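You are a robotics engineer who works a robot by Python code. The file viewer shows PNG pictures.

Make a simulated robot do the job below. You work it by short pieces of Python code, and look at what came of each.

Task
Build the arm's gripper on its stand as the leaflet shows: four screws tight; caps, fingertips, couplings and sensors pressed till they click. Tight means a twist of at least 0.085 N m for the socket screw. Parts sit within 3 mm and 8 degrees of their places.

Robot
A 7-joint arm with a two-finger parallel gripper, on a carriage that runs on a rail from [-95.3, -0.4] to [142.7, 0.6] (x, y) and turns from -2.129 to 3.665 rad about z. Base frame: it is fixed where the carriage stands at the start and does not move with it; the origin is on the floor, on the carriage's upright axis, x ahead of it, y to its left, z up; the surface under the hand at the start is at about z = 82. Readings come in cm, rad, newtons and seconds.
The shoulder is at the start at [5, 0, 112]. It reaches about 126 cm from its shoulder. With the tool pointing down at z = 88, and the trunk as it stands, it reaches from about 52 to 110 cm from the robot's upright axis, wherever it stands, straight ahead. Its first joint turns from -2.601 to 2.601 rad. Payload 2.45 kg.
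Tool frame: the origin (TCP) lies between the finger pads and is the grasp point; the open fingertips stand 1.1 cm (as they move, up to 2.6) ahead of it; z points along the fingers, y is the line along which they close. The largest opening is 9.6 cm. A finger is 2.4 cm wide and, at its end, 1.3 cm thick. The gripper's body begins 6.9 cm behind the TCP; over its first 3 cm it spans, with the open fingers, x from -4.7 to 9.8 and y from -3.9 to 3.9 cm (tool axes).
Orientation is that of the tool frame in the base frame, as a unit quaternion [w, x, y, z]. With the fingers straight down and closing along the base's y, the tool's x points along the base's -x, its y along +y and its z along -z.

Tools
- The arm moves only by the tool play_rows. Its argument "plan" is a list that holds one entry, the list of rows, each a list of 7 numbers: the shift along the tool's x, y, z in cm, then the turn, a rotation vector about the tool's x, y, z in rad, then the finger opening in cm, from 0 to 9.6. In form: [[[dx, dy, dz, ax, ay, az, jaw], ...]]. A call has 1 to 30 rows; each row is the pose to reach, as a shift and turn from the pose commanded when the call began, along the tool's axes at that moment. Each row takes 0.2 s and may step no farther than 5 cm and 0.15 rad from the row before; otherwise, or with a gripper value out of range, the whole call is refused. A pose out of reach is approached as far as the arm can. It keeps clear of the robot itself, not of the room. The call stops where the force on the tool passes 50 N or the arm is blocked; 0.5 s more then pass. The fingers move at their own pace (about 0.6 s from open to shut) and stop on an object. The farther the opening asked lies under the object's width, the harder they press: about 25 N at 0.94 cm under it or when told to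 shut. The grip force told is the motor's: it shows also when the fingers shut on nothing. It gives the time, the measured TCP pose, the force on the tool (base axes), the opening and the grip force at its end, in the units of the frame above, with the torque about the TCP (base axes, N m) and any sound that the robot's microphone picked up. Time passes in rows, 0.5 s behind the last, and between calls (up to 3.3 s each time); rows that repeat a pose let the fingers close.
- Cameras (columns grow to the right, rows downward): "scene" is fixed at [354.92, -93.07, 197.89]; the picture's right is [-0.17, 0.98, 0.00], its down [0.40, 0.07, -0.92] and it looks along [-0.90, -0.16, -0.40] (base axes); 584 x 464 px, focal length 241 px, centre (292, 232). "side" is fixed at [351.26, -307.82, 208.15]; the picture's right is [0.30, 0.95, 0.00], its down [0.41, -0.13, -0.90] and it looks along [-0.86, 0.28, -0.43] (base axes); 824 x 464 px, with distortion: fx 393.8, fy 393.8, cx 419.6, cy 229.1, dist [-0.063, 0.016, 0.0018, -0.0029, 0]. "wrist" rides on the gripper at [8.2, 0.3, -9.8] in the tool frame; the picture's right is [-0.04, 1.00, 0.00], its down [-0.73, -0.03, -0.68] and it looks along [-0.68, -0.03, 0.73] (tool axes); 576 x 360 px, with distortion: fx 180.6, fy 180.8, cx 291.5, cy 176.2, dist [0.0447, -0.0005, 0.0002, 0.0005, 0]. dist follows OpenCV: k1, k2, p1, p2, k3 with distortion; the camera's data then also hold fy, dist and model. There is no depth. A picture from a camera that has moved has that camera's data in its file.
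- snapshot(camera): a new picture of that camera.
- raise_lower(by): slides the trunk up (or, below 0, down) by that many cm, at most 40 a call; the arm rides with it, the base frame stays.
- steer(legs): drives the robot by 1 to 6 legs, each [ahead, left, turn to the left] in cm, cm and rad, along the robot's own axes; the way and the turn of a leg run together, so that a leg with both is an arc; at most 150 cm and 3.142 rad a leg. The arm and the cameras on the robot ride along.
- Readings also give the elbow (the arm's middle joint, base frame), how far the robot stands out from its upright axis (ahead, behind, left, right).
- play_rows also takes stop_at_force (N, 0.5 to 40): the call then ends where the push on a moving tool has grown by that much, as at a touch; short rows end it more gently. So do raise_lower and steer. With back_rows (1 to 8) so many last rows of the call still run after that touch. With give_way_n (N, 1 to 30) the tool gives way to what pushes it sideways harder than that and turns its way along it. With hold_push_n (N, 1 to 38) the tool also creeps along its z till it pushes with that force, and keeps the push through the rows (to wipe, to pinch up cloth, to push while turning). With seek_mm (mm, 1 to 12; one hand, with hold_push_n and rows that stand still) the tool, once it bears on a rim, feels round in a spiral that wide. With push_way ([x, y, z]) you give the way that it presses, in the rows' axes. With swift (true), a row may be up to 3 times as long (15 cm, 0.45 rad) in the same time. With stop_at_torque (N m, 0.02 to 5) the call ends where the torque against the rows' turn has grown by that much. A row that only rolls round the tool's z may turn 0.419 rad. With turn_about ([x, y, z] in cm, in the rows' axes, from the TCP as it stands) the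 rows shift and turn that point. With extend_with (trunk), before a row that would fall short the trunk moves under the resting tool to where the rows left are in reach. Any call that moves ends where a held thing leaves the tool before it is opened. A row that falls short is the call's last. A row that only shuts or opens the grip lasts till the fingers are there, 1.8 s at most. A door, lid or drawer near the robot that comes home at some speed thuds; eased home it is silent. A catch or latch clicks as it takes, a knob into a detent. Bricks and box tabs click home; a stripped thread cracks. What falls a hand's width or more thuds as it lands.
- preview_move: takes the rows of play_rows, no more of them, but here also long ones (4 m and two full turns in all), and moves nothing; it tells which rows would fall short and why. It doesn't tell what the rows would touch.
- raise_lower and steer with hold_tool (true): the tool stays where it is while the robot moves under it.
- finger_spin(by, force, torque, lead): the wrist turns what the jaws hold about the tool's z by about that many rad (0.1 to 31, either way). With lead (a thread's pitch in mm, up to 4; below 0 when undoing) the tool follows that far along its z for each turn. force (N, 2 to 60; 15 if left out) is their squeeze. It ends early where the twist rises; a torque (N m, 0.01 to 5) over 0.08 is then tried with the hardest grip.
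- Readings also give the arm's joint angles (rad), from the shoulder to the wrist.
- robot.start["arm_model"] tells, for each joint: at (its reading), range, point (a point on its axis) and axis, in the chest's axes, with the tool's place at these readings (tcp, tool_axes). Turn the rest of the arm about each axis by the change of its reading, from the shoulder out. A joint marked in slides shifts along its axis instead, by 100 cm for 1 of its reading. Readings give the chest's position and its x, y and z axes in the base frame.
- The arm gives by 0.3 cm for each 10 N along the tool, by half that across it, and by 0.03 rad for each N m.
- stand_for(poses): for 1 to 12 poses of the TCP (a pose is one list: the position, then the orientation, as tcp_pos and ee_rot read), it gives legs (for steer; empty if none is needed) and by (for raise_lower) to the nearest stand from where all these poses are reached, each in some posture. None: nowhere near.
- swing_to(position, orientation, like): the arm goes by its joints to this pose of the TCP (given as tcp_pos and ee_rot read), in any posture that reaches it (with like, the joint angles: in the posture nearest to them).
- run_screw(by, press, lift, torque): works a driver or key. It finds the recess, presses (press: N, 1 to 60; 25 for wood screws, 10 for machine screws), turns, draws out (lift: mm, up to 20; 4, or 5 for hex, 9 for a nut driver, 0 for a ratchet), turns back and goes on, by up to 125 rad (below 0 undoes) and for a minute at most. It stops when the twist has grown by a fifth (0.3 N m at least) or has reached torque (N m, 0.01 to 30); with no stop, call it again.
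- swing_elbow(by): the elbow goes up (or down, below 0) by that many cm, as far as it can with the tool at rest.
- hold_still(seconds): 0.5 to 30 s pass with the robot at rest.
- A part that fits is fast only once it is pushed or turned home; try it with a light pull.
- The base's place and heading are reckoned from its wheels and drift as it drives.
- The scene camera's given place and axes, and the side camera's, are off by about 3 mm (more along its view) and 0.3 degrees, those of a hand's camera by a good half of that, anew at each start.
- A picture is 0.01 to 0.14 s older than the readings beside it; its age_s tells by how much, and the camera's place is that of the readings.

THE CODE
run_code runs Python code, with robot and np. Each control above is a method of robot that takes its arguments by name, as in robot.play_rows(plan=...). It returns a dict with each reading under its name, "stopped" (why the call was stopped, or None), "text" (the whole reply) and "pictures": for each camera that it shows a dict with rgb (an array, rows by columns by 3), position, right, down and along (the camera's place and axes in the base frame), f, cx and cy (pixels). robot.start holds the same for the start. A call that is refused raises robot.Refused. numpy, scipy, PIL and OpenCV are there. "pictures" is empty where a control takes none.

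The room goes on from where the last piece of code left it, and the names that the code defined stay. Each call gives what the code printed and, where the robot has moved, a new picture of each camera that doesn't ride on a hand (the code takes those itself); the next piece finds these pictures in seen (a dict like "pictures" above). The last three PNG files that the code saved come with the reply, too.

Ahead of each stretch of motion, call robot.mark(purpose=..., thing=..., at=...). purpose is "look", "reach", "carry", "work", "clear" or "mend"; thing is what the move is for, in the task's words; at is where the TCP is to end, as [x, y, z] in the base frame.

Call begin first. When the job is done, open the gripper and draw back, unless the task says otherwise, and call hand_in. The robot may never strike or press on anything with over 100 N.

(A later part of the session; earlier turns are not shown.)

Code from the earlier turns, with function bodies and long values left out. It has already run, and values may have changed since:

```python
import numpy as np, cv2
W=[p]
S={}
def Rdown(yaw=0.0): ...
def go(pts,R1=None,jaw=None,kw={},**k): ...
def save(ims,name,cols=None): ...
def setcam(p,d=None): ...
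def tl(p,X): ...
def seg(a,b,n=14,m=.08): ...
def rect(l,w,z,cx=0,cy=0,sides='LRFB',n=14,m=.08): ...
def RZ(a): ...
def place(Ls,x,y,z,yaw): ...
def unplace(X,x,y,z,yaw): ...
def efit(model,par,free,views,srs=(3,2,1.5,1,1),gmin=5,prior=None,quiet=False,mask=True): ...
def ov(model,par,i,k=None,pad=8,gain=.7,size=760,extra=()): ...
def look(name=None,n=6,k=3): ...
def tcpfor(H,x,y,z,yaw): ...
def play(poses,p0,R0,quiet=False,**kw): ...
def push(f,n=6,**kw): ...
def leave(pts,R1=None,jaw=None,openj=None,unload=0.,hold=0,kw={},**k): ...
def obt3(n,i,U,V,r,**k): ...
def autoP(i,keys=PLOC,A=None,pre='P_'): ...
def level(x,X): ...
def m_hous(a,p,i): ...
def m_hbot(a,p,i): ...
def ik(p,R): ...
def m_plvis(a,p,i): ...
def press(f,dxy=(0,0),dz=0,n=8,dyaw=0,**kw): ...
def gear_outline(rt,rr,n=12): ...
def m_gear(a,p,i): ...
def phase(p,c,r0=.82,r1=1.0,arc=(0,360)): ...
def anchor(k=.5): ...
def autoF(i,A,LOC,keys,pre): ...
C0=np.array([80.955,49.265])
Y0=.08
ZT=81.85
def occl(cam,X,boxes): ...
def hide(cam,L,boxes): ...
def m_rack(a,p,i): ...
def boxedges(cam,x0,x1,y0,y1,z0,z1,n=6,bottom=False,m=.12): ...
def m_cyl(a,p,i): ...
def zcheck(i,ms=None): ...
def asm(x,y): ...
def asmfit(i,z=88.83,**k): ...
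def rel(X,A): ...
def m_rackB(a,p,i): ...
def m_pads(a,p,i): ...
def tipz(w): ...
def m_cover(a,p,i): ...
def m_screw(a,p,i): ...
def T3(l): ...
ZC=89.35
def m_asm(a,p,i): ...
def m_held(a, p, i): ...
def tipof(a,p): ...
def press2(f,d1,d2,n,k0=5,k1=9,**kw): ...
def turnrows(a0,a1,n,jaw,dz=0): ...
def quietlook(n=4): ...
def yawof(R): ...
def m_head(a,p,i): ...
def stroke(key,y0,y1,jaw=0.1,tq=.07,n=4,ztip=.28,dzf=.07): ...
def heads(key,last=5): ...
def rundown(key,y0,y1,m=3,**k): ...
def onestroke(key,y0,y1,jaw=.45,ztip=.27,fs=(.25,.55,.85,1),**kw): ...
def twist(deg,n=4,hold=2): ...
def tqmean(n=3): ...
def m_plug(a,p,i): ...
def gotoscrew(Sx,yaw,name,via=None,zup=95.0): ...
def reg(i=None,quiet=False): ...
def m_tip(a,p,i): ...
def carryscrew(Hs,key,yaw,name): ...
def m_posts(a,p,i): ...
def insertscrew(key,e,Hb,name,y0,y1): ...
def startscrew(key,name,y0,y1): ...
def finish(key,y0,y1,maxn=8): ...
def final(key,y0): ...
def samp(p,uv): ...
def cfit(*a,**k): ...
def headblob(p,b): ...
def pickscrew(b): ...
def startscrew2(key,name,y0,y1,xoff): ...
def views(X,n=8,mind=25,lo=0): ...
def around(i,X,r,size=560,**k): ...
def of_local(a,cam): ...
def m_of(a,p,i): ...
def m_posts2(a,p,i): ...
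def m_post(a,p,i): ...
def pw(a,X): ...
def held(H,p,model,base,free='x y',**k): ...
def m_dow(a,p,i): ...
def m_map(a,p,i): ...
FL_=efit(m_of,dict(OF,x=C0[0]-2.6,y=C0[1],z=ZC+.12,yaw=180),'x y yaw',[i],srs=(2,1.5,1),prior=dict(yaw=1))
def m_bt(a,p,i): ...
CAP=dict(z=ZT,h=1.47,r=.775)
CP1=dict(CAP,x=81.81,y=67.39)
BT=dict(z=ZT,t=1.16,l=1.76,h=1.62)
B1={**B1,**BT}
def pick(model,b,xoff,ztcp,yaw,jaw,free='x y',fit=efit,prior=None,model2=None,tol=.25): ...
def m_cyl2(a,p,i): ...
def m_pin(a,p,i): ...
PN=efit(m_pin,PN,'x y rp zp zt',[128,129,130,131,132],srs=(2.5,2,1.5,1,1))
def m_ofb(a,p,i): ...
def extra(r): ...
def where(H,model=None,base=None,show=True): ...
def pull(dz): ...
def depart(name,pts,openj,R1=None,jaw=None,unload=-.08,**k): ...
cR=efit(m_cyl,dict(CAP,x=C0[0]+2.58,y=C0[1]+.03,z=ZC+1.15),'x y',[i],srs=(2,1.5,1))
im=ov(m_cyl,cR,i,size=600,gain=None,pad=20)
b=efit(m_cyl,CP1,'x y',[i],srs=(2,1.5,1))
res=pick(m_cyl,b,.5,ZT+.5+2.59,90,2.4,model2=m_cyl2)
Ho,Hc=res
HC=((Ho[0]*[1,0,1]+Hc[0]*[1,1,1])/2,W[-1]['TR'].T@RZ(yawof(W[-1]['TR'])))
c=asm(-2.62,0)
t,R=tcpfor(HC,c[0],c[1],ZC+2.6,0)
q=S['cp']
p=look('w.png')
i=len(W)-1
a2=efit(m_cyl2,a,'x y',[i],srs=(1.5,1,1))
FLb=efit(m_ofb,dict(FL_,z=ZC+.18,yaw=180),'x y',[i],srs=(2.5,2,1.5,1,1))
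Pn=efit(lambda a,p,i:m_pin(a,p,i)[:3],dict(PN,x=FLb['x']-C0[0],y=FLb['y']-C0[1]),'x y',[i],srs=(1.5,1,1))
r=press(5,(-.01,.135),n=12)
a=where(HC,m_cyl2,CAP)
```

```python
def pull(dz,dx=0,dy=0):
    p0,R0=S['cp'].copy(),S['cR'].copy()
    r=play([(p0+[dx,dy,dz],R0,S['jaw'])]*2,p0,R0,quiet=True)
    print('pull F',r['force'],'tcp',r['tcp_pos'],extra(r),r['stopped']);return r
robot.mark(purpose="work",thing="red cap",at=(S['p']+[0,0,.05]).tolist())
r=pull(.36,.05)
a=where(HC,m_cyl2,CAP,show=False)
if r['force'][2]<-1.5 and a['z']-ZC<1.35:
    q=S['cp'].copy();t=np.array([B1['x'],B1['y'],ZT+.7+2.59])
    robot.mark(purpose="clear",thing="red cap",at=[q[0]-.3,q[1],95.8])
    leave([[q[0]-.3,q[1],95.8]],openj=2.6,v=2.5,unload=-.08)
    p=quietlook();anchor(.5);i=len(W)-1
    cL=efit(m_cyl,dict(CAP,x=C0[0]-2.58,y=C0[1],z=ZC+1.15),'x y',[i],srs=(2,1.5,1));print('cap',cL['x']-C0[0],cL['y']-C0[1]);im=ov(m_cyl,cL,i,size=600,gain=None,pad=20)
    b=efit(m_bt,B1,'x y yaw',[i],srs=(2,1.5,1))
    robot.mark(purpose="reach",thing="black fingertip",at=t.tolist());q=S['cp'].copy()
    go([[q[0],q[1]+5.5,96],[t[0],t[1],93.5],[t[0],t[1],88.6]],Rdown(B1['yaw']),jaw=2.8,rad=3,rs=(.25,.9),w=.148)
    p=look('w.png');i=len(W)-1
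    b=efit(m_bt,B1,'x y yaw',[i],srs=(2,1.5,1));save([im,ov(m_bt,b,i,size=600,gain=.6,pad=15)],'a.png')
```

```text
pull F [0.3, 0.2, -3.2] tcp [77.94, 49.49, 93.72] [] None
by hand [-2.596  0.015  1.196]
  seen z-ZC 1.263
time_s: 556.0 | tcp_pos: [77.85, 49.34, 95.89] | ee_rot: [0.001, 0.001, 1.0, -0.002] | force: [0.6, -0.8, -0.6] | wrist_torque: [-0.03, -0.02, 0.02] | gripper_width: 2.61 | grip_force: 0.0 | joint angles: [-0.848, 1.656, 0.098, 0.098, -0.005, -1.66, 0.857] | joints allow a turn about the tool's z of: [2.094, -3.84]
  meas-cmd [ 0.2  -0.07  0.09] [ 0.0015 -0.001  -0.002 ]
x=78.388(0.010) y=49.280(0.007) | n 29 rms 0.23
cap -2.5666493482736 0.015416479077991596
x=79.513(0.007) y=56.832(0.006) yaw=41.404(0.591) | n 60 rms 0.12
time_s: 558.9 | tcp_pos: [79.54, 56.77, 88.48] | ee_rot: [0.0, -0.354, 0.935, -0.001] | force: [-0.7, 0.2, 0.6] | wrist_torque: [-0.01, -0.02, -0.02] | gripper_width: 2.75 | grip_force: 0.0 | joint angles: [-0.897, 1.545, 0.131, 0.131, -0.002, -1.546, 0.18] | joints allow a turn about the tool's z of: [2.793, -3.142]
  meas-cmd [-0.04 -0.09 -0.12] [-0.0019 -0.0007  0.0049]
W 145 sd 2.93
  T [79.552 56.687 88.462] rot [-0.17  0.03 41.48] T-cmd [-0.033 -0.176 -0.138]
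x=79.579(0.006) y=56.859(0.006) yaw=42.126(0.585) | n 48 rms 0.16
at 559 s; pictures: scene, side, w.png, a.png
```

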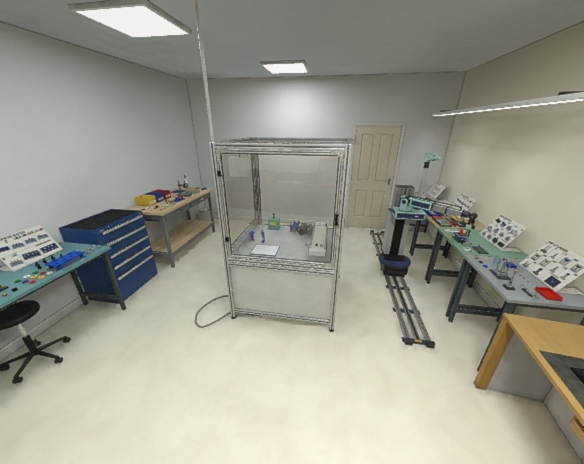

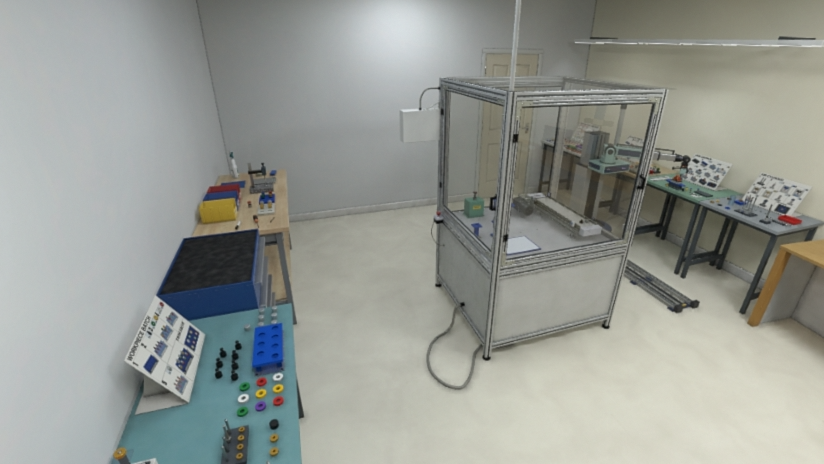

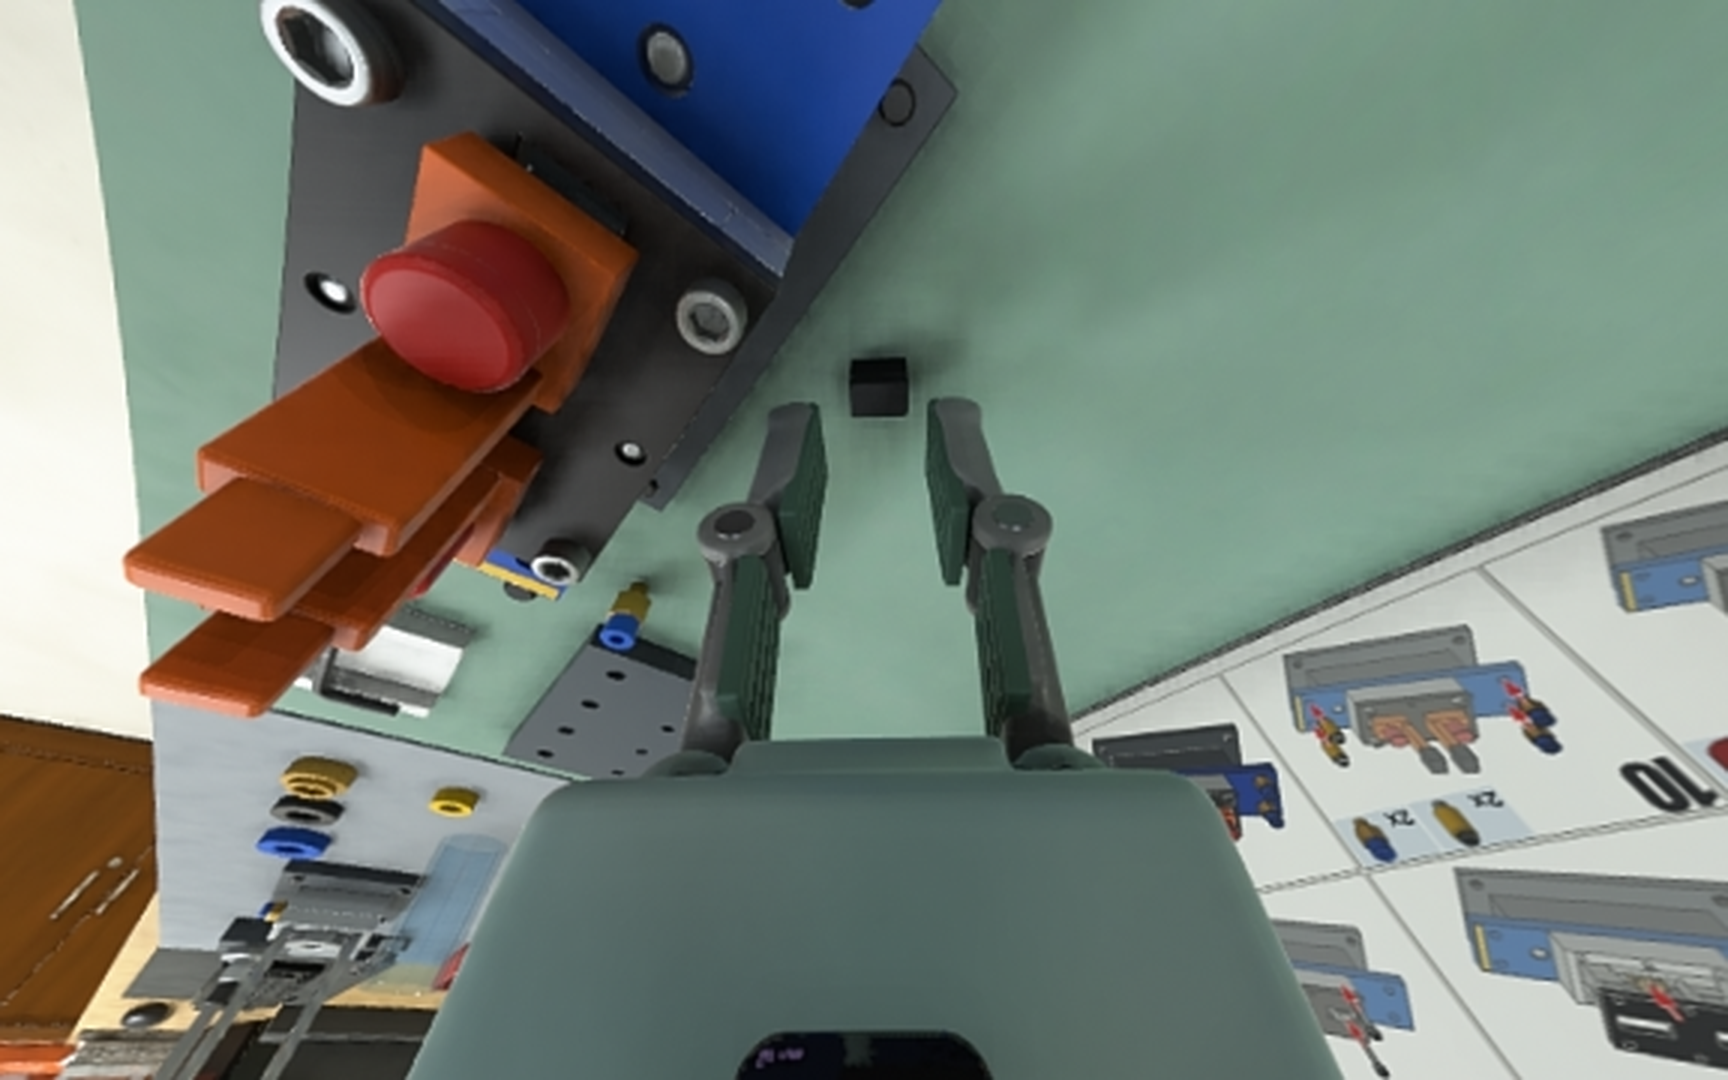

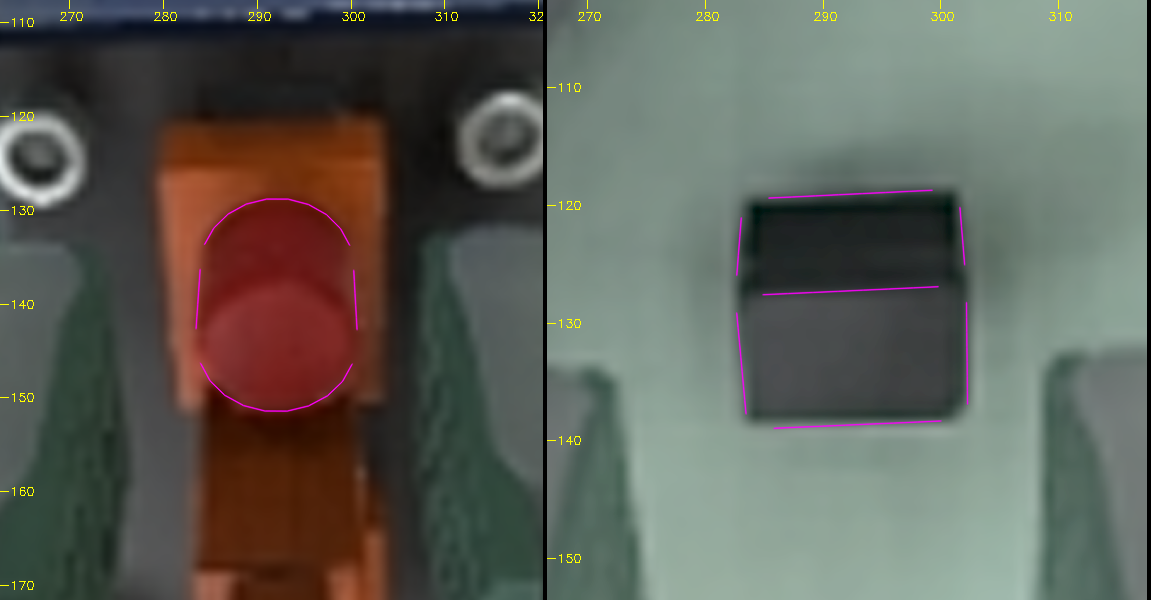

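```python
i=len(W)-1
def m_tab(a,p,i):
    P=(a['x'],a['y'],a['z'],a['yaw']);cam=unplace(p['position'],*P)
    B=[(-a['bt']/2,a['bt']/2,-.795,.795,-1.5,0),(-a['t']/2,a['t']/2,-a['w']/2,a['w']/2,0,a['h'])]
    L=boxedges(cam,*B[0],n=8)+boxedges(cam,*B[1],n=8,bottom=True)
    return place(hide(cam,L,[(b[0]-.02,b[1]+.02,b[2]-.02,b[3]+.02,b[4]-.02,b[5]+.02) for b in B]),*P)
d0=W[i]['d'].copy();reg(i)
TL=efit(m_tab,dict(x=C0[0]-1.23,y=C0[1],z=ZC+4.48,yaw=0,bt=.53,t=.42,w=.98,h=1.05),'x y z',[i],srs=(6,4,3,2,1.5))
TL=efit(m_tab,TL,'x y z yaw bt t w h',[i],srs=(2,1.5,1,1),prior=dict(z=.03));print(TL['x']-C0[0],TL['y']-C0[1],TL['z']-ZC)
save([ov(m_tab,TL,i,size=900,gain=None,pad=15)],'b.png')
setcam(W[i],d0);S['p']=W[i]['T'].copy()
def m_bt2(a,p,i):
    P=(a['x'],a['y'],a['z'],a['yaw']);cam=unplace(p['position'],*P);s=np.sign(cam[0]);t,l,h=a['t']/2,a['l']/2,a['h']
    return place([seg([s*t,-l,0],[s*t,l,0],10,.15),seg([s*t,-l,h],[s*t,l,h],10,.15),seg([-s*t,-l,h],[-s*t,l,h],10,.15),seg([s*t,-l,0],[s*t,-l,.6],3,.2),seg([s*t,l,0],[s*t,l,.6],3,.2)],*P)
res=pick(m_bt,b,0.,ZT+.7+2.59,41.5,2.6,free='x y yaw',prior=dict(yaw=.5),model2=m_bt2)
```

```text
x=81.009(0.007) y=49.331(0.004) z=89.347(0.008) yaw=0.193(0.035) | n 40 rms 0.21
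x=79.516(0.012) y=49.401(0.004) z=94.100(0.006) | n 80 rms 0.34
x=79.505(0.019) y=49.386(0.006) z=94.070(0.011) yaw=-1.046(0.487) bt=0.451(0.020) t=0.428(0.009) w=0.947(0.005) h=1.087(0.004) | n 70 rms 0.26
-1.4504788859814397 0.12112965836407596 4.719894854937877
time_s: 560.5 | tcp_pos: [79.57, 57.02, 85.13] | ee_rot: [0.001, -0.355, 0.935, 0.003] | force: [-0.4, -0.8, 0.3] | wrist_torque: [-0.04, 0.0, 0.01] | gripper_width: 2.65 | grip_force: 0.0 | joint angles: [-0.895, 1.499, 0.131, 0.131, 0.005, -1.494, 0.178] | joints allow a turn about the tool's z of: [2.793, -3.142]
  meas-cmd [-0.02  0.07 -0.08] [ 0.0049 -0.      0.0039]
W 146 sd 4.15
  T [79.589 56.98  85.204] rot [ 0.32 -0.08 41.53] T-cmd [-0.005  0.028 -0.005]
x=79.586(0.006) y=57.043(0.006) yaw=41.921(0.377) | n 47 rms 0.20
open [-0.02832638  0.03414584  3.35469979]
time_s: 561.1 | tcp_pos: [79.58, 57.02, 85.13] | ee_rot: [0.001, -0.355, 0.935, 0.003] | force: [-0.6, -0.3, -0.3] | mean force: [0.38, 0.48, 0.32] | wrist_torque: [0.0, 0.02, 0.01] | gripper_width: 1.79 | grip_force: 24.9 | joint angles: [-0.895, 1.499, 0.131, 0.131, 0.005, -1.494, 0.178] | joints allow a turn about the tool's z of: [2.793, -3.142]
  meas-cmd [-0.01  0.07 -0.08] [ 0.0049 -0.      0.0039]
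W 147 sd 1.15
  T [79.6   56.981 85.2  ] rot [ 0.32 -0.08 41.53] T-cmd [ 0.005  0.029 -0.01 ]
x=80.678(3.333) y=55.867(3.333) yaw=41.921(0.494) | n 0 rms 0.00
shut [-0.05778786 -1.56366494  3.34295263]
at 561 s; pictures: scene, side, b.png, w.png, a.png
```

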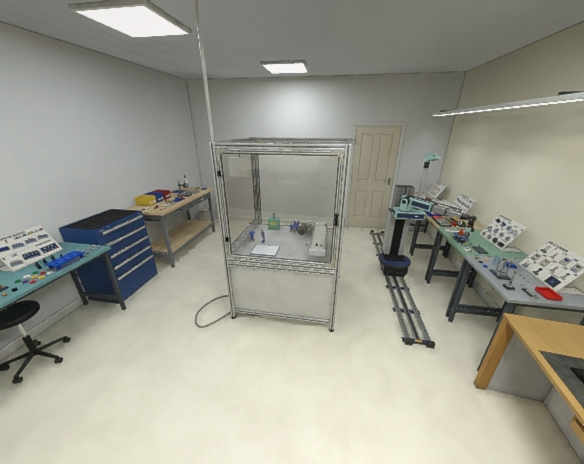

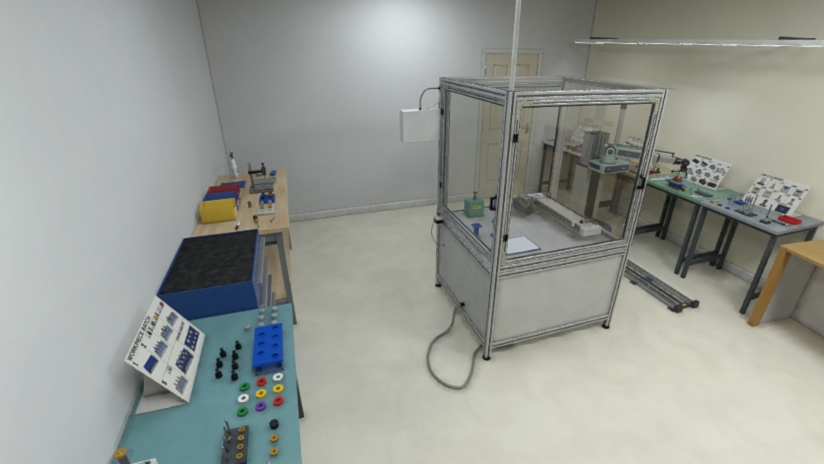

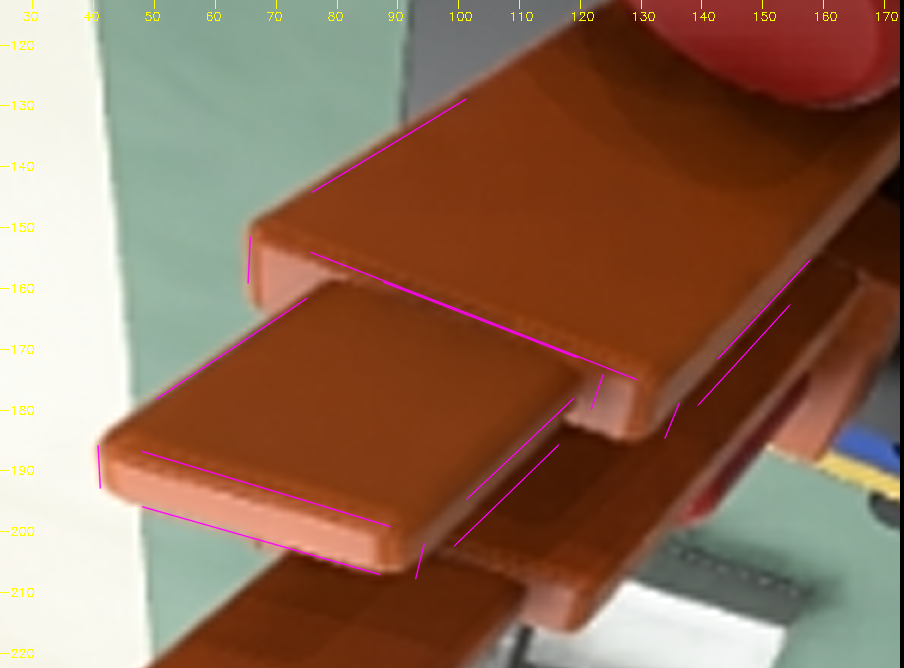

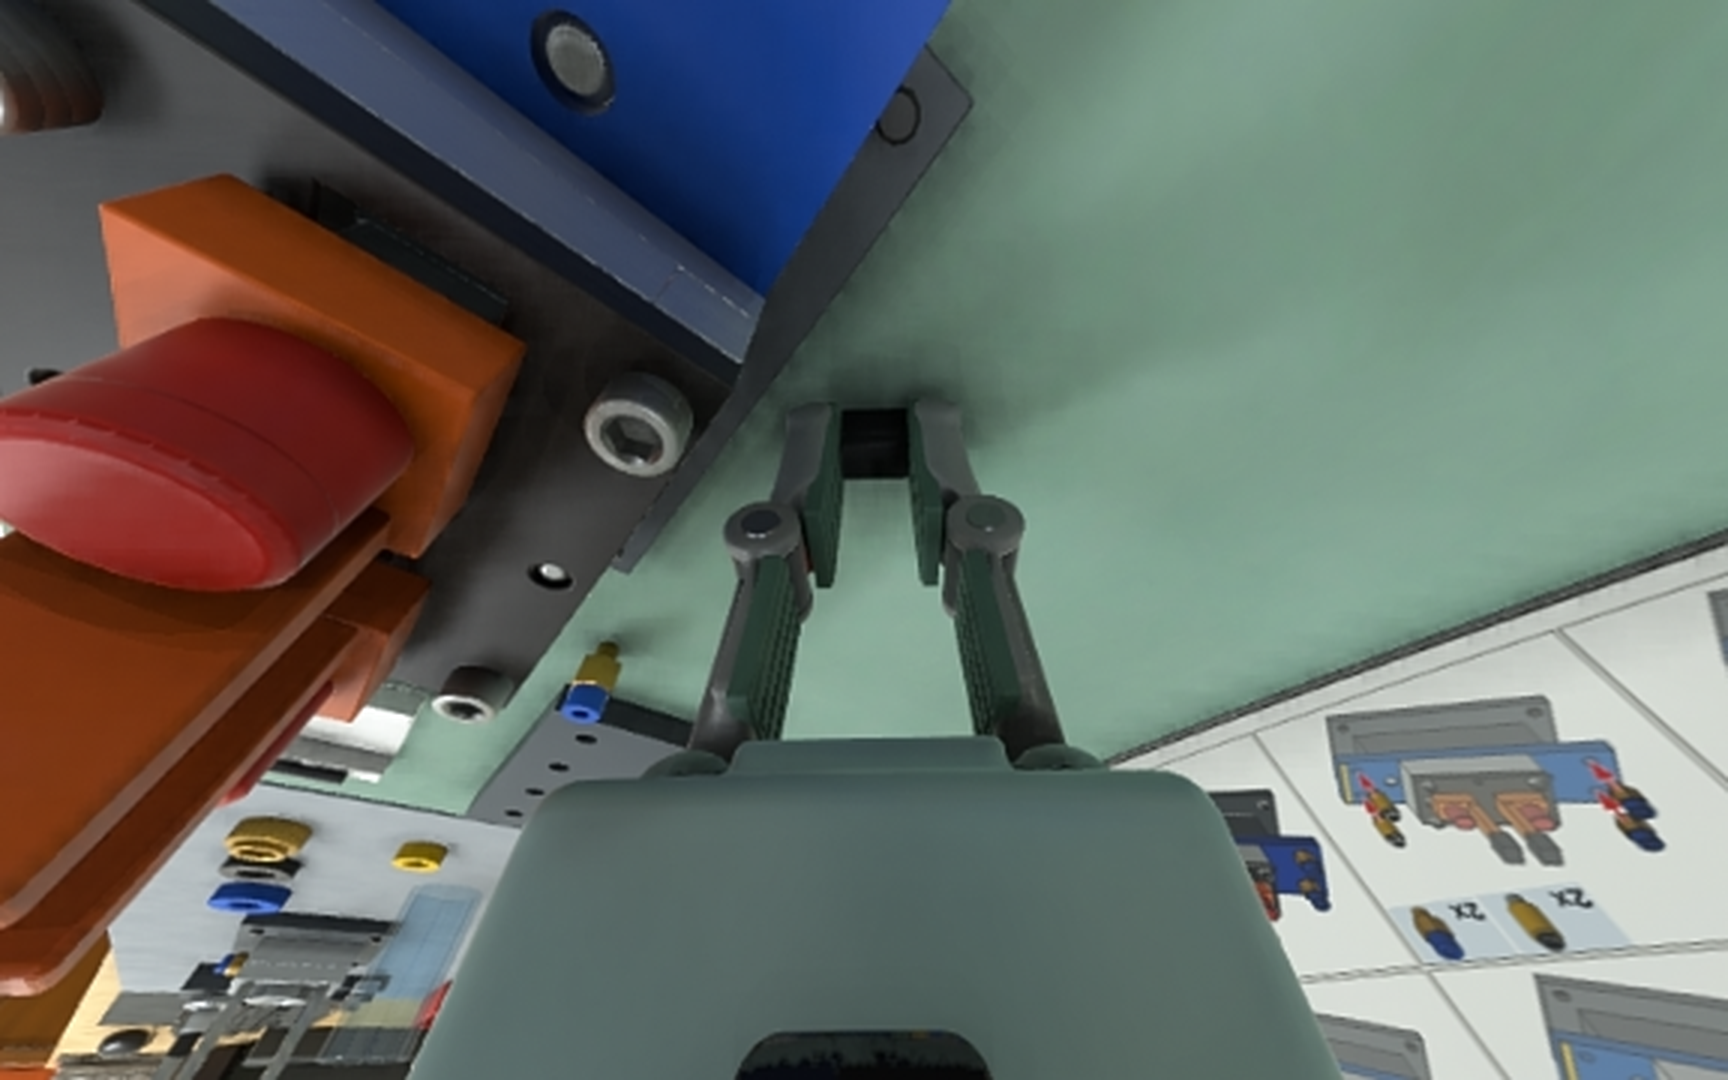

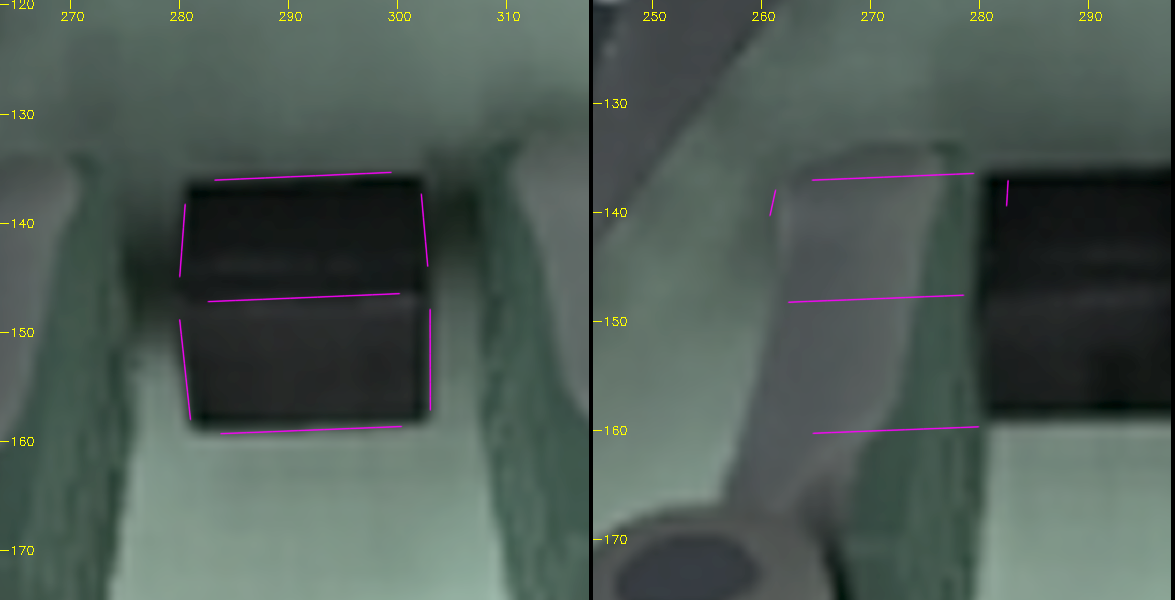

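```python
Ho,Hc=res
def m_hb(h,p,i):
    t,l,hh=h['t']/2,h['l']/2,h['h'];x,z=h['x'],h['z']
    L=[seg([x+t,-l,z],[x+t,l,z],10,.15),seg([x+t,-l,z-hh],[x+t,l,z-hh],10,.15),seg([x-t,-l,z-hh],[x-t,l,z-hh],10,.15)]
    return [tl(p,l_) for l_ in L]
hb=efit(m_hb,dict(BT,x=Ho[0][0],z=Ho[0][2]),'x',[len(W)-1],srs=(1.5,1,1),mask=False)
hb0=efit(m_hb,dict(BT,x=Ho[0][0],z=Ho[0][2]),'x',[len(W)-2],srs=(1.5,1,1),mask=False)
for i in (145,146,147): reg(i)
T0=dict(x=C0[0]-1.2,y=C0[1]+.02,z=ZC+4.48,yaw=0,bt=.53,t=.42,w=.98,h=1.07)
for vv in ([144,145],[144,145,146],[143,144,145,146,147]):
    TL=efit(m_tab,T0,'x y z',vv,srs=(5,4,3,2,1.5,1),mask=False);print(TL['x']-C0[0],TL['y']-C0[1],TL['z']-ZC)
TL=efit(m_tab,TL,'x y z yaw bt t w h',[143,144,145,146],srs=(1.5,1,1),mask=False);print(TL['x']-C0[0],TL['y']-C0[1],TL['z']-ZC)
save([ov(m_tab,TL,i,size=600,gain=None,pad=10) for i in (144,145,146)],'b.png')
```

```text
x=-0.053(0.006) | n 29 rms 0.16
x=-0.033(0.005) | n 30 rms 0.14
x=81.009(0.007) y=49.331(0.004) z=89.347(0.008) yaw=0.193(0.035) | n 40 rms 0.21
x=80.954(0.057) y=49.222(0.007) z=89.367(0.041) yaw=0.073(0.059) | n 8 rms 0.24
x=80.974(0.058) y=49.217(0.008) z=89.356(0.042) yaw=0.075(0.060) | n 5 rms 0.15
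x=79.796(0.009) y=49.301(0.003) z=93.945(0.005) | n 121 rms 0.28
-1.158942267806509 0.03631115719079503 4.595384341250309
x=79.785(0.010) y=49.307(0.003) z=93.952(0.005) | n 120 rms 0.30
-1.170279193518283 0.04205793797920876 4.60173554135784
x=79.825(0.007) y=49.275(0.003) z=93.921(0.004) | n 192 rms 0.28
-1.1298153648583593 0.010482657632238102 4.5707298414448445
x=79.820(0.007) y=49.260(0.002) z=93.879(0.004) yaw=2.233(0.377) bt=0.434(0.015) t=0.423(0.006) w=0.927(0.003) h=1.125(0.003) | n 240 rms 0.23
-1.1353969446860646 -0.0050327603796844755 4.528904920063354
at 561 s; pictures: b.png
```

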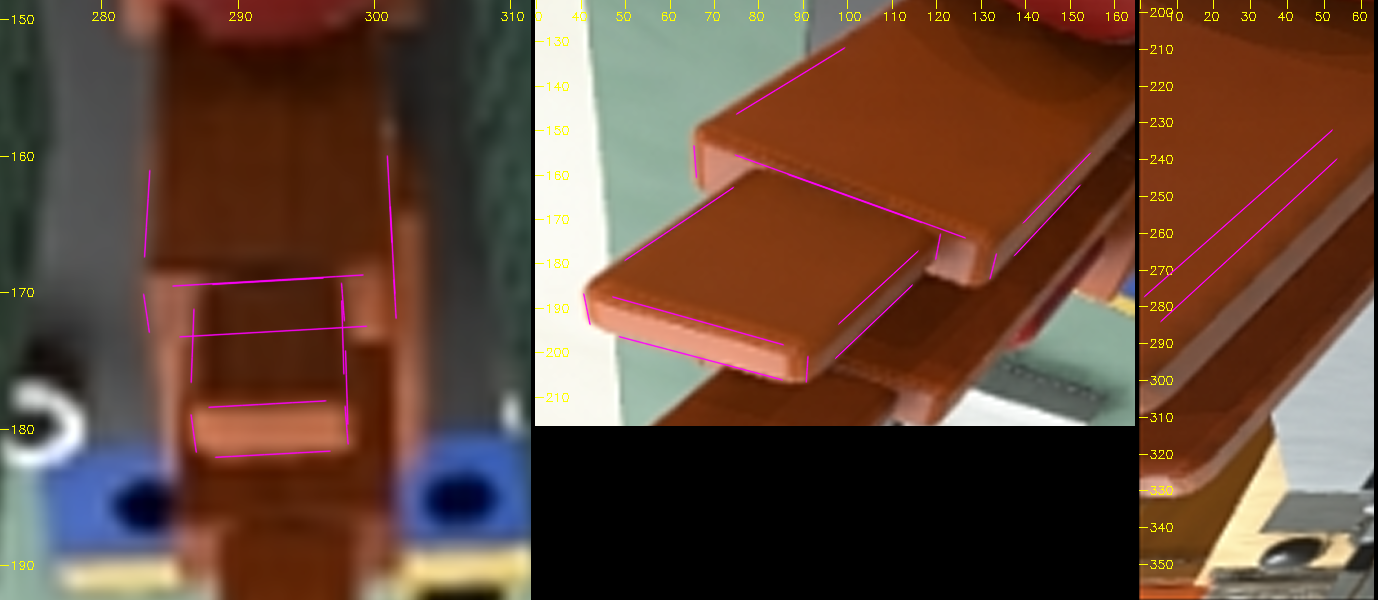

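```python
for i in (146,147): setcam(W[i],np.zeros_like(W[i]['d'])) if False else None
TAB=dict(z=ZC+4.53,yaw=0,bt=.5,t=.42,w=.95,h=1.09)
HB=(np.array([-.045,.005,3.35]),W[-1]['TR'].T@RZ(yawof(W[-1]['TR'])))
c=asm(-1.17,.02);t,R=tcpfor(HB,c[0],c[1],ZC+5.62+.95,Y0);print(t,yawof(R))
robot.mark(purpose="carry",thing="black fingertip",at=[t[0],t[1],ZC+4.53+3.35])
q=S['cp']
go([[q[0],q[1]+.2,99.8],[t[0],t[1]+1.5,99.8],t],R,rad=4,v=3,rs=(.3,.9),w=.148)
p=look('w.png');i=len(W)-1;reg()
hb=efit(m_hb,dict(BT,x=HB[0][0],z=HB[0][2]),'x',[i],srs=(1.5,1,1),mask=False)
a=held(HB,p,None,BT);print({k:round(a[k],3) for k in('x','y','z','yaw')})
def m_tabv(a,p,i):
    s=np.sign(p['position'][0]-a['x']);P=(a['x'],a['y'],a['z'],a['yaw']);t,w,h,bt=a['t']/2,a['w']/2,a['h'],a['bt']/2
    L=[seg([s*t,-w,h],[s*t,w,h],8,.15),seg([s*bt,-.795,0],[s*bt,-w,0],3,.25),seg([s*bt,.795,0],[s*bt,w,0],3,.25)]
    L+=[seg([s*t,e*w,.1],[s*t,e*w,h-.1],5) for e in(-1,1)]+[seg([s*bt,e*.795,-1.8],[s*bt,e*.795,0],8) for e in(-1,1)]
    return place(L,*P)
TLv=efit(m_tabv,dict(TAB,x=c[0],y=c[1]),'x y',[i],srs=(2,1.5,1,1),mask=False)
cL=efit(m_cyl,cL,'x y',[i],srs=(2,1.5,1));print('cap',cL['x']-C0[0],cL['y']-C0[1])
save([ov(m_bt2,a,i,size=900,gain=.6,pad=18,extra=m_tabv(TLv,p,i)),ov(m_bt2,a,i,size=900,gain=.6,pad=18,extra=[l*np.nan if k>0 else l for k,l in enumerate(m_tabv(TLv,p,i)[5:])])],'b.png')
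```

```text
[79.72898219 49.26291218 99.26977561] 0.08052564003054001
time_s: 564.0 | tcp_pos: [79.76, 49.43, 99.15] | ee_rot: [0.002, -0.001, 1.0, 0.002] | force: [0.1, -0.3, 0.3] | wrist_torque: [0.02, 0.0, -0.04] | gripper_width: 1.79 | grip_force: 25.2 | joint angles: [-0.826, 1.703, 0.105, 0.105, 0.0, -1.698, 0.831] | joints allow a turn about the tool's z of: [2.094, -3.84]
  meas-cmd [ 0.03  0.17 -0.12] [-0.0006 -0.0007  0.0006]
W 148 sd 1.44
  T [79.736 49.368 99.133] rot [ 0.18 -0.21  0.11] T-cmd [ 0.007  0.106 -0.137]
x=81.056(0.004) y=49.287(0.006) z=89.333(0.018) yaw=0.191(0.042) | n 94 rms 0.19
x=-0.064(0.007) | n 25 rms 0.26
{'x': np.float64(79.692), 'y': np.float64(49.362), 'z': np.float64(95.801), 'yaw': np.float64(0.108)}
x=79.798(0.008) y=49.274(0.006) | n 37 rms 0.21
x=78.356(0.008) y=49.255(0.007) | n 32 rms 0.17
cap -2.5987292291704733 -0.01029272696671768
at 564 s; pictures: scene, side, w.png, b.png
```

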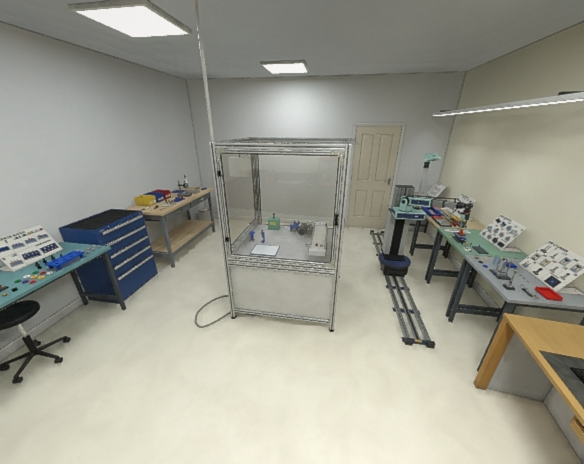

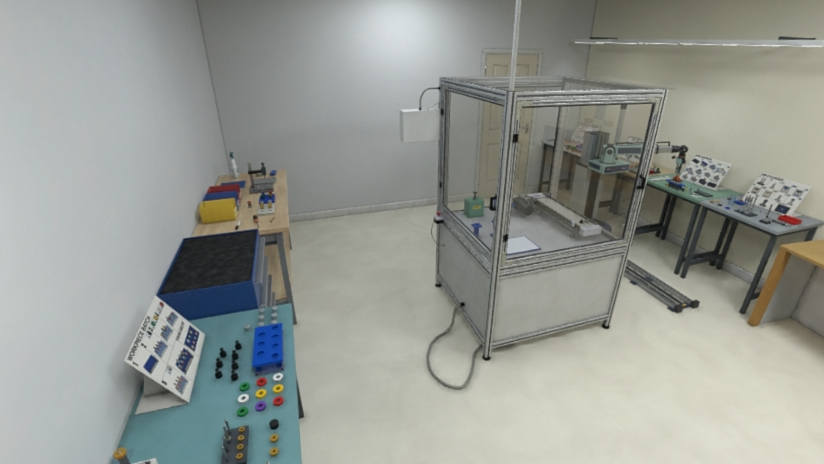

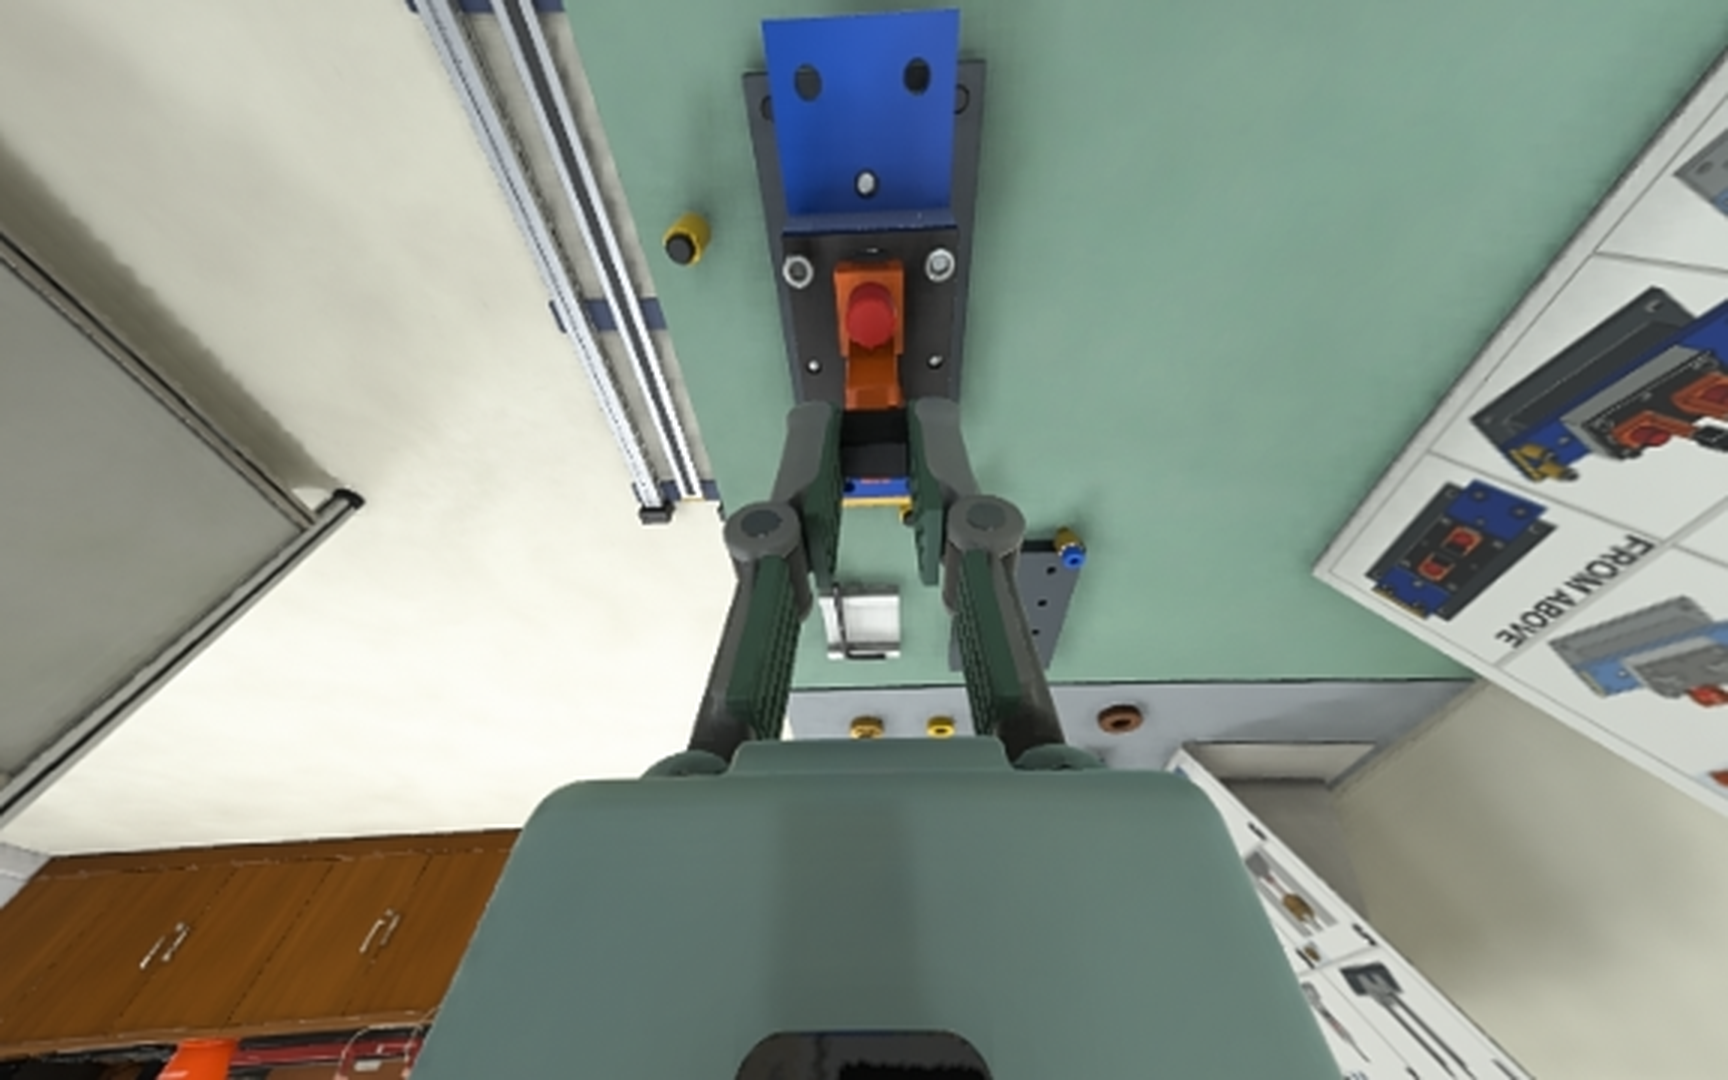

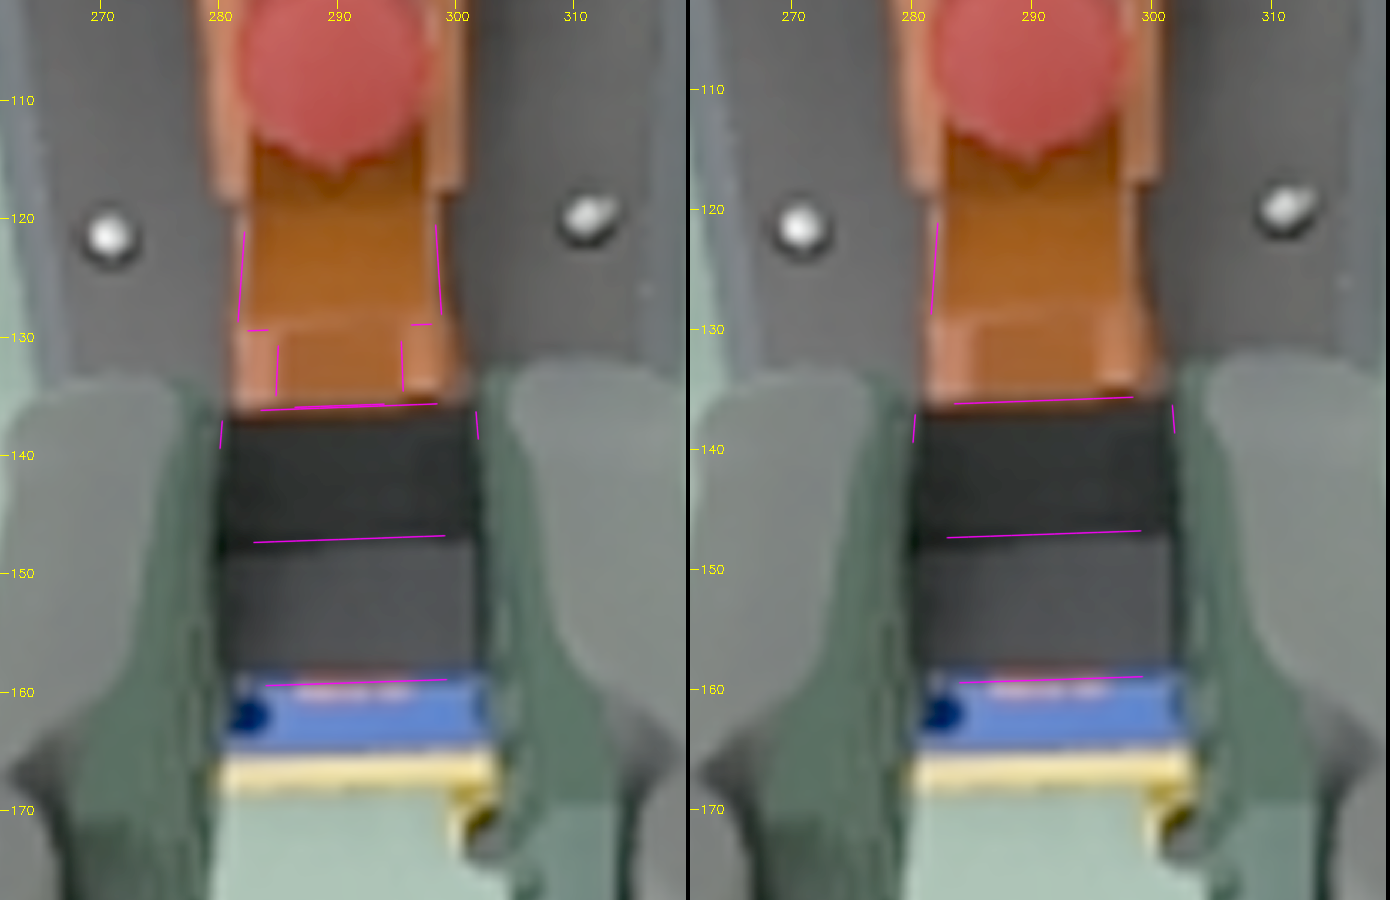

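```python
def m_top(a,p,i):
    s=np.sign(p['position'][0]-a['x']);P=(a['x'],a['y'],a['z'],a['yaw']);t,w,h,bt=a['t']/2,a['w']/2,a['h'],a['bt']/2
    L=rect(2*t,2*w,h,n=6,m=.2)+[seg([s*t,e*w,.3],[s*t,e*w,h-.1],5) for e in(-1,1)]
    return place(L,*P)
for nm,x0,vv in (('L',-1.2,[133,134,137,141,142,144]),('R',1.22,[133,134,137,141,142,144])):
    T=efit(m_top,dict(TAB,x=C0[0]+x0,y=C0[1]+.02),'x y z',vv,srs=(2,1.5,1,1),mask=False);print(nm,T['x']-C0[0],T['y']-C0[1],T['z']-ZC)
    for i in vv: 
        u=efit(m_top,T,'x y',[i],srs=(1.5,1,1),mask=False,quiet=True);print('   ',i,round(u['x']-C0[0],3),round(u['y']-C0[1],3))
    globals()['TT'+nm]=T
save([ov(m_top,T,i,size=440,gain=None,pad=8) for T in(TTL,TTR) for i in (133,137,141,144)],'b.png',4)
```

```text
x=79.785(0.005) y=49.209(0.002) z=93.868(0.004) | n 197 rms 0.27
L -1.1703508150984305 -0.05569258527059162 4.518262440382415
    133 -1.167 -0.064
    134 -1.114 -0.063
    137 -1.197 -0.064
    141 -1.19 -0.044
    142 -1.171 -0.009
    144 -1.074 0.006
x=82.079(0.005) y=49.312(0.002) z=93.864(0.004) | n 199 rms 0.25
R 1.1237999569294885 0.04711346866487531 4.513831786046339
    133 1.137 0.046
    134 1.12 0.061
    137 1.115 -0.019
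    141 1.108 0.048
    142 1.115 0.042
    144 1.159 0.048
at 564 s; pictures: b.png
```

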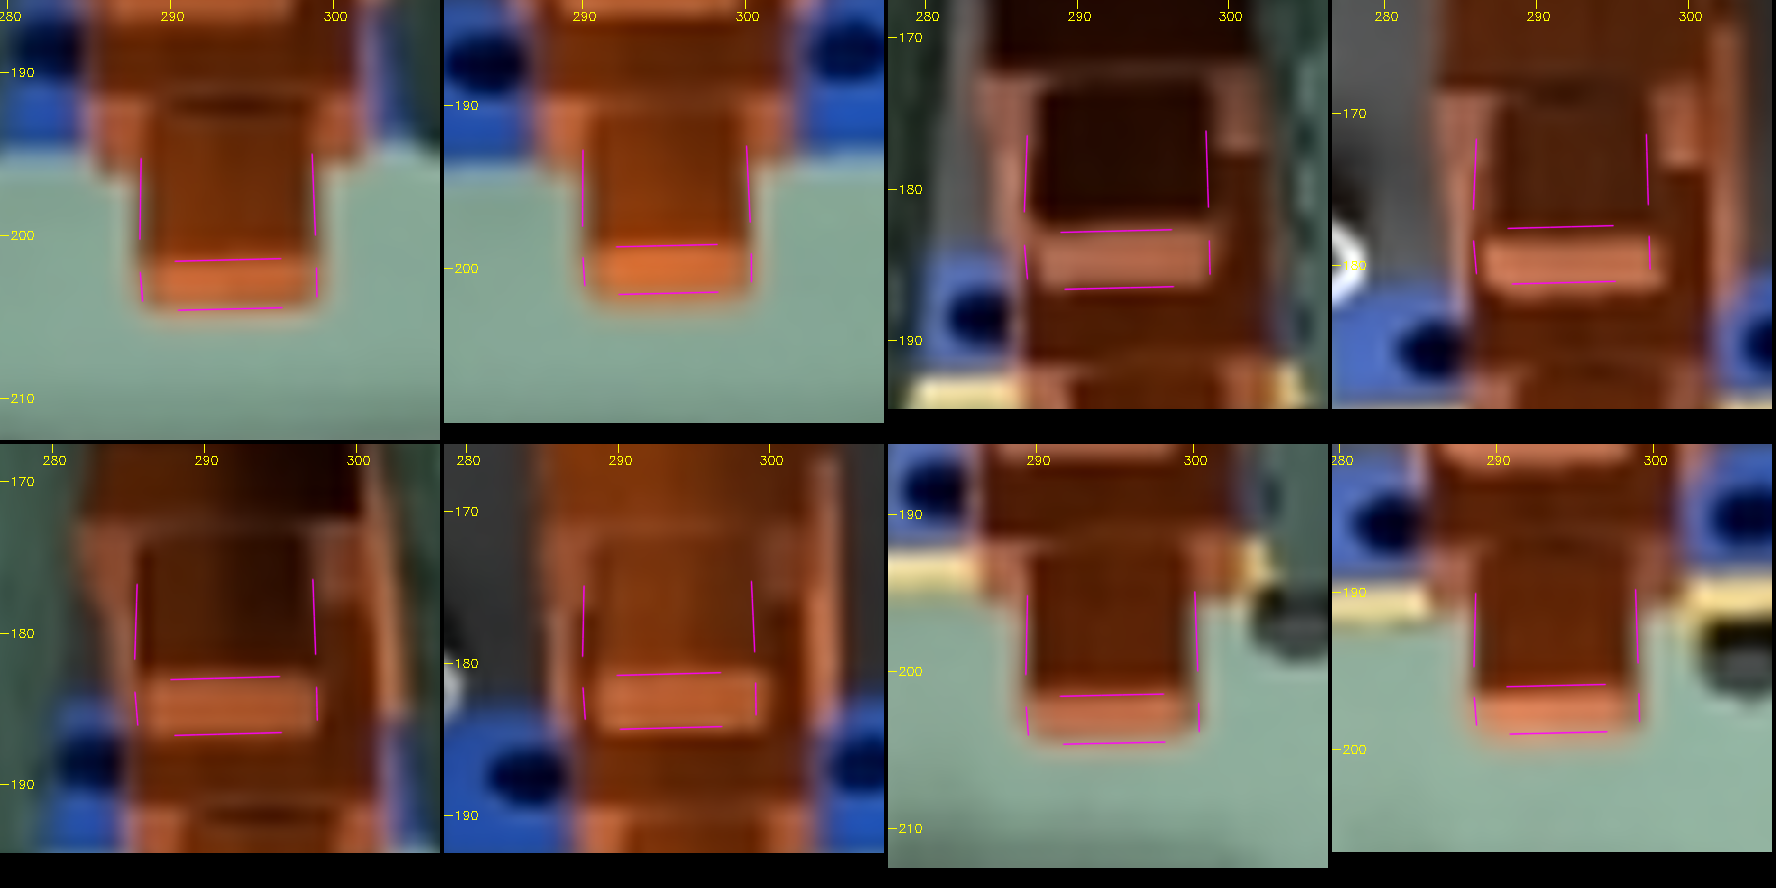

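```python
r=press(5,(.09,-.088),n=16);print(extra(r))
a=where(HB,None,BT);i=len(W)-1;p=W[i]
hb=efit(m_hb,dict(BT,x=HB[0][0],z=HB[0][2]),'z',[i],srs=(1.5,1,1),mask=False)
save([ov(m_bt2,a,i,size=800,gain=.6,pad=22)],'a.png')
```

```text
time_s: 567.3 | tcp_pos: [79.84, 49.35, 97.87] | ee_rot: [0.003, -0.002, 1.0, 0.002] | force: [0.7, 0.5, 4.9] | mean force: [0.28, 0.05, 1.3] | wrist_torque: [-0.02, 0.01, 0.01] | gripper_width: 1.79 | grip_force: 24.5 | joint angles: [-0.824, 1.682, 0.105, 0.105, -0.002, -1.677, 0.829] | joints allow a turn about the tool's z of: [2.094, -3.84]
  meas-cmd [0.02 0.18 0.15] [-0.0006 -0.0027  0.0026]
[]
by hand [-1.134 -0.035  5.075]
z=3.293(0.009) | n 29 rms 0.25
at 567 s; pictures: scene, side, a.png
```

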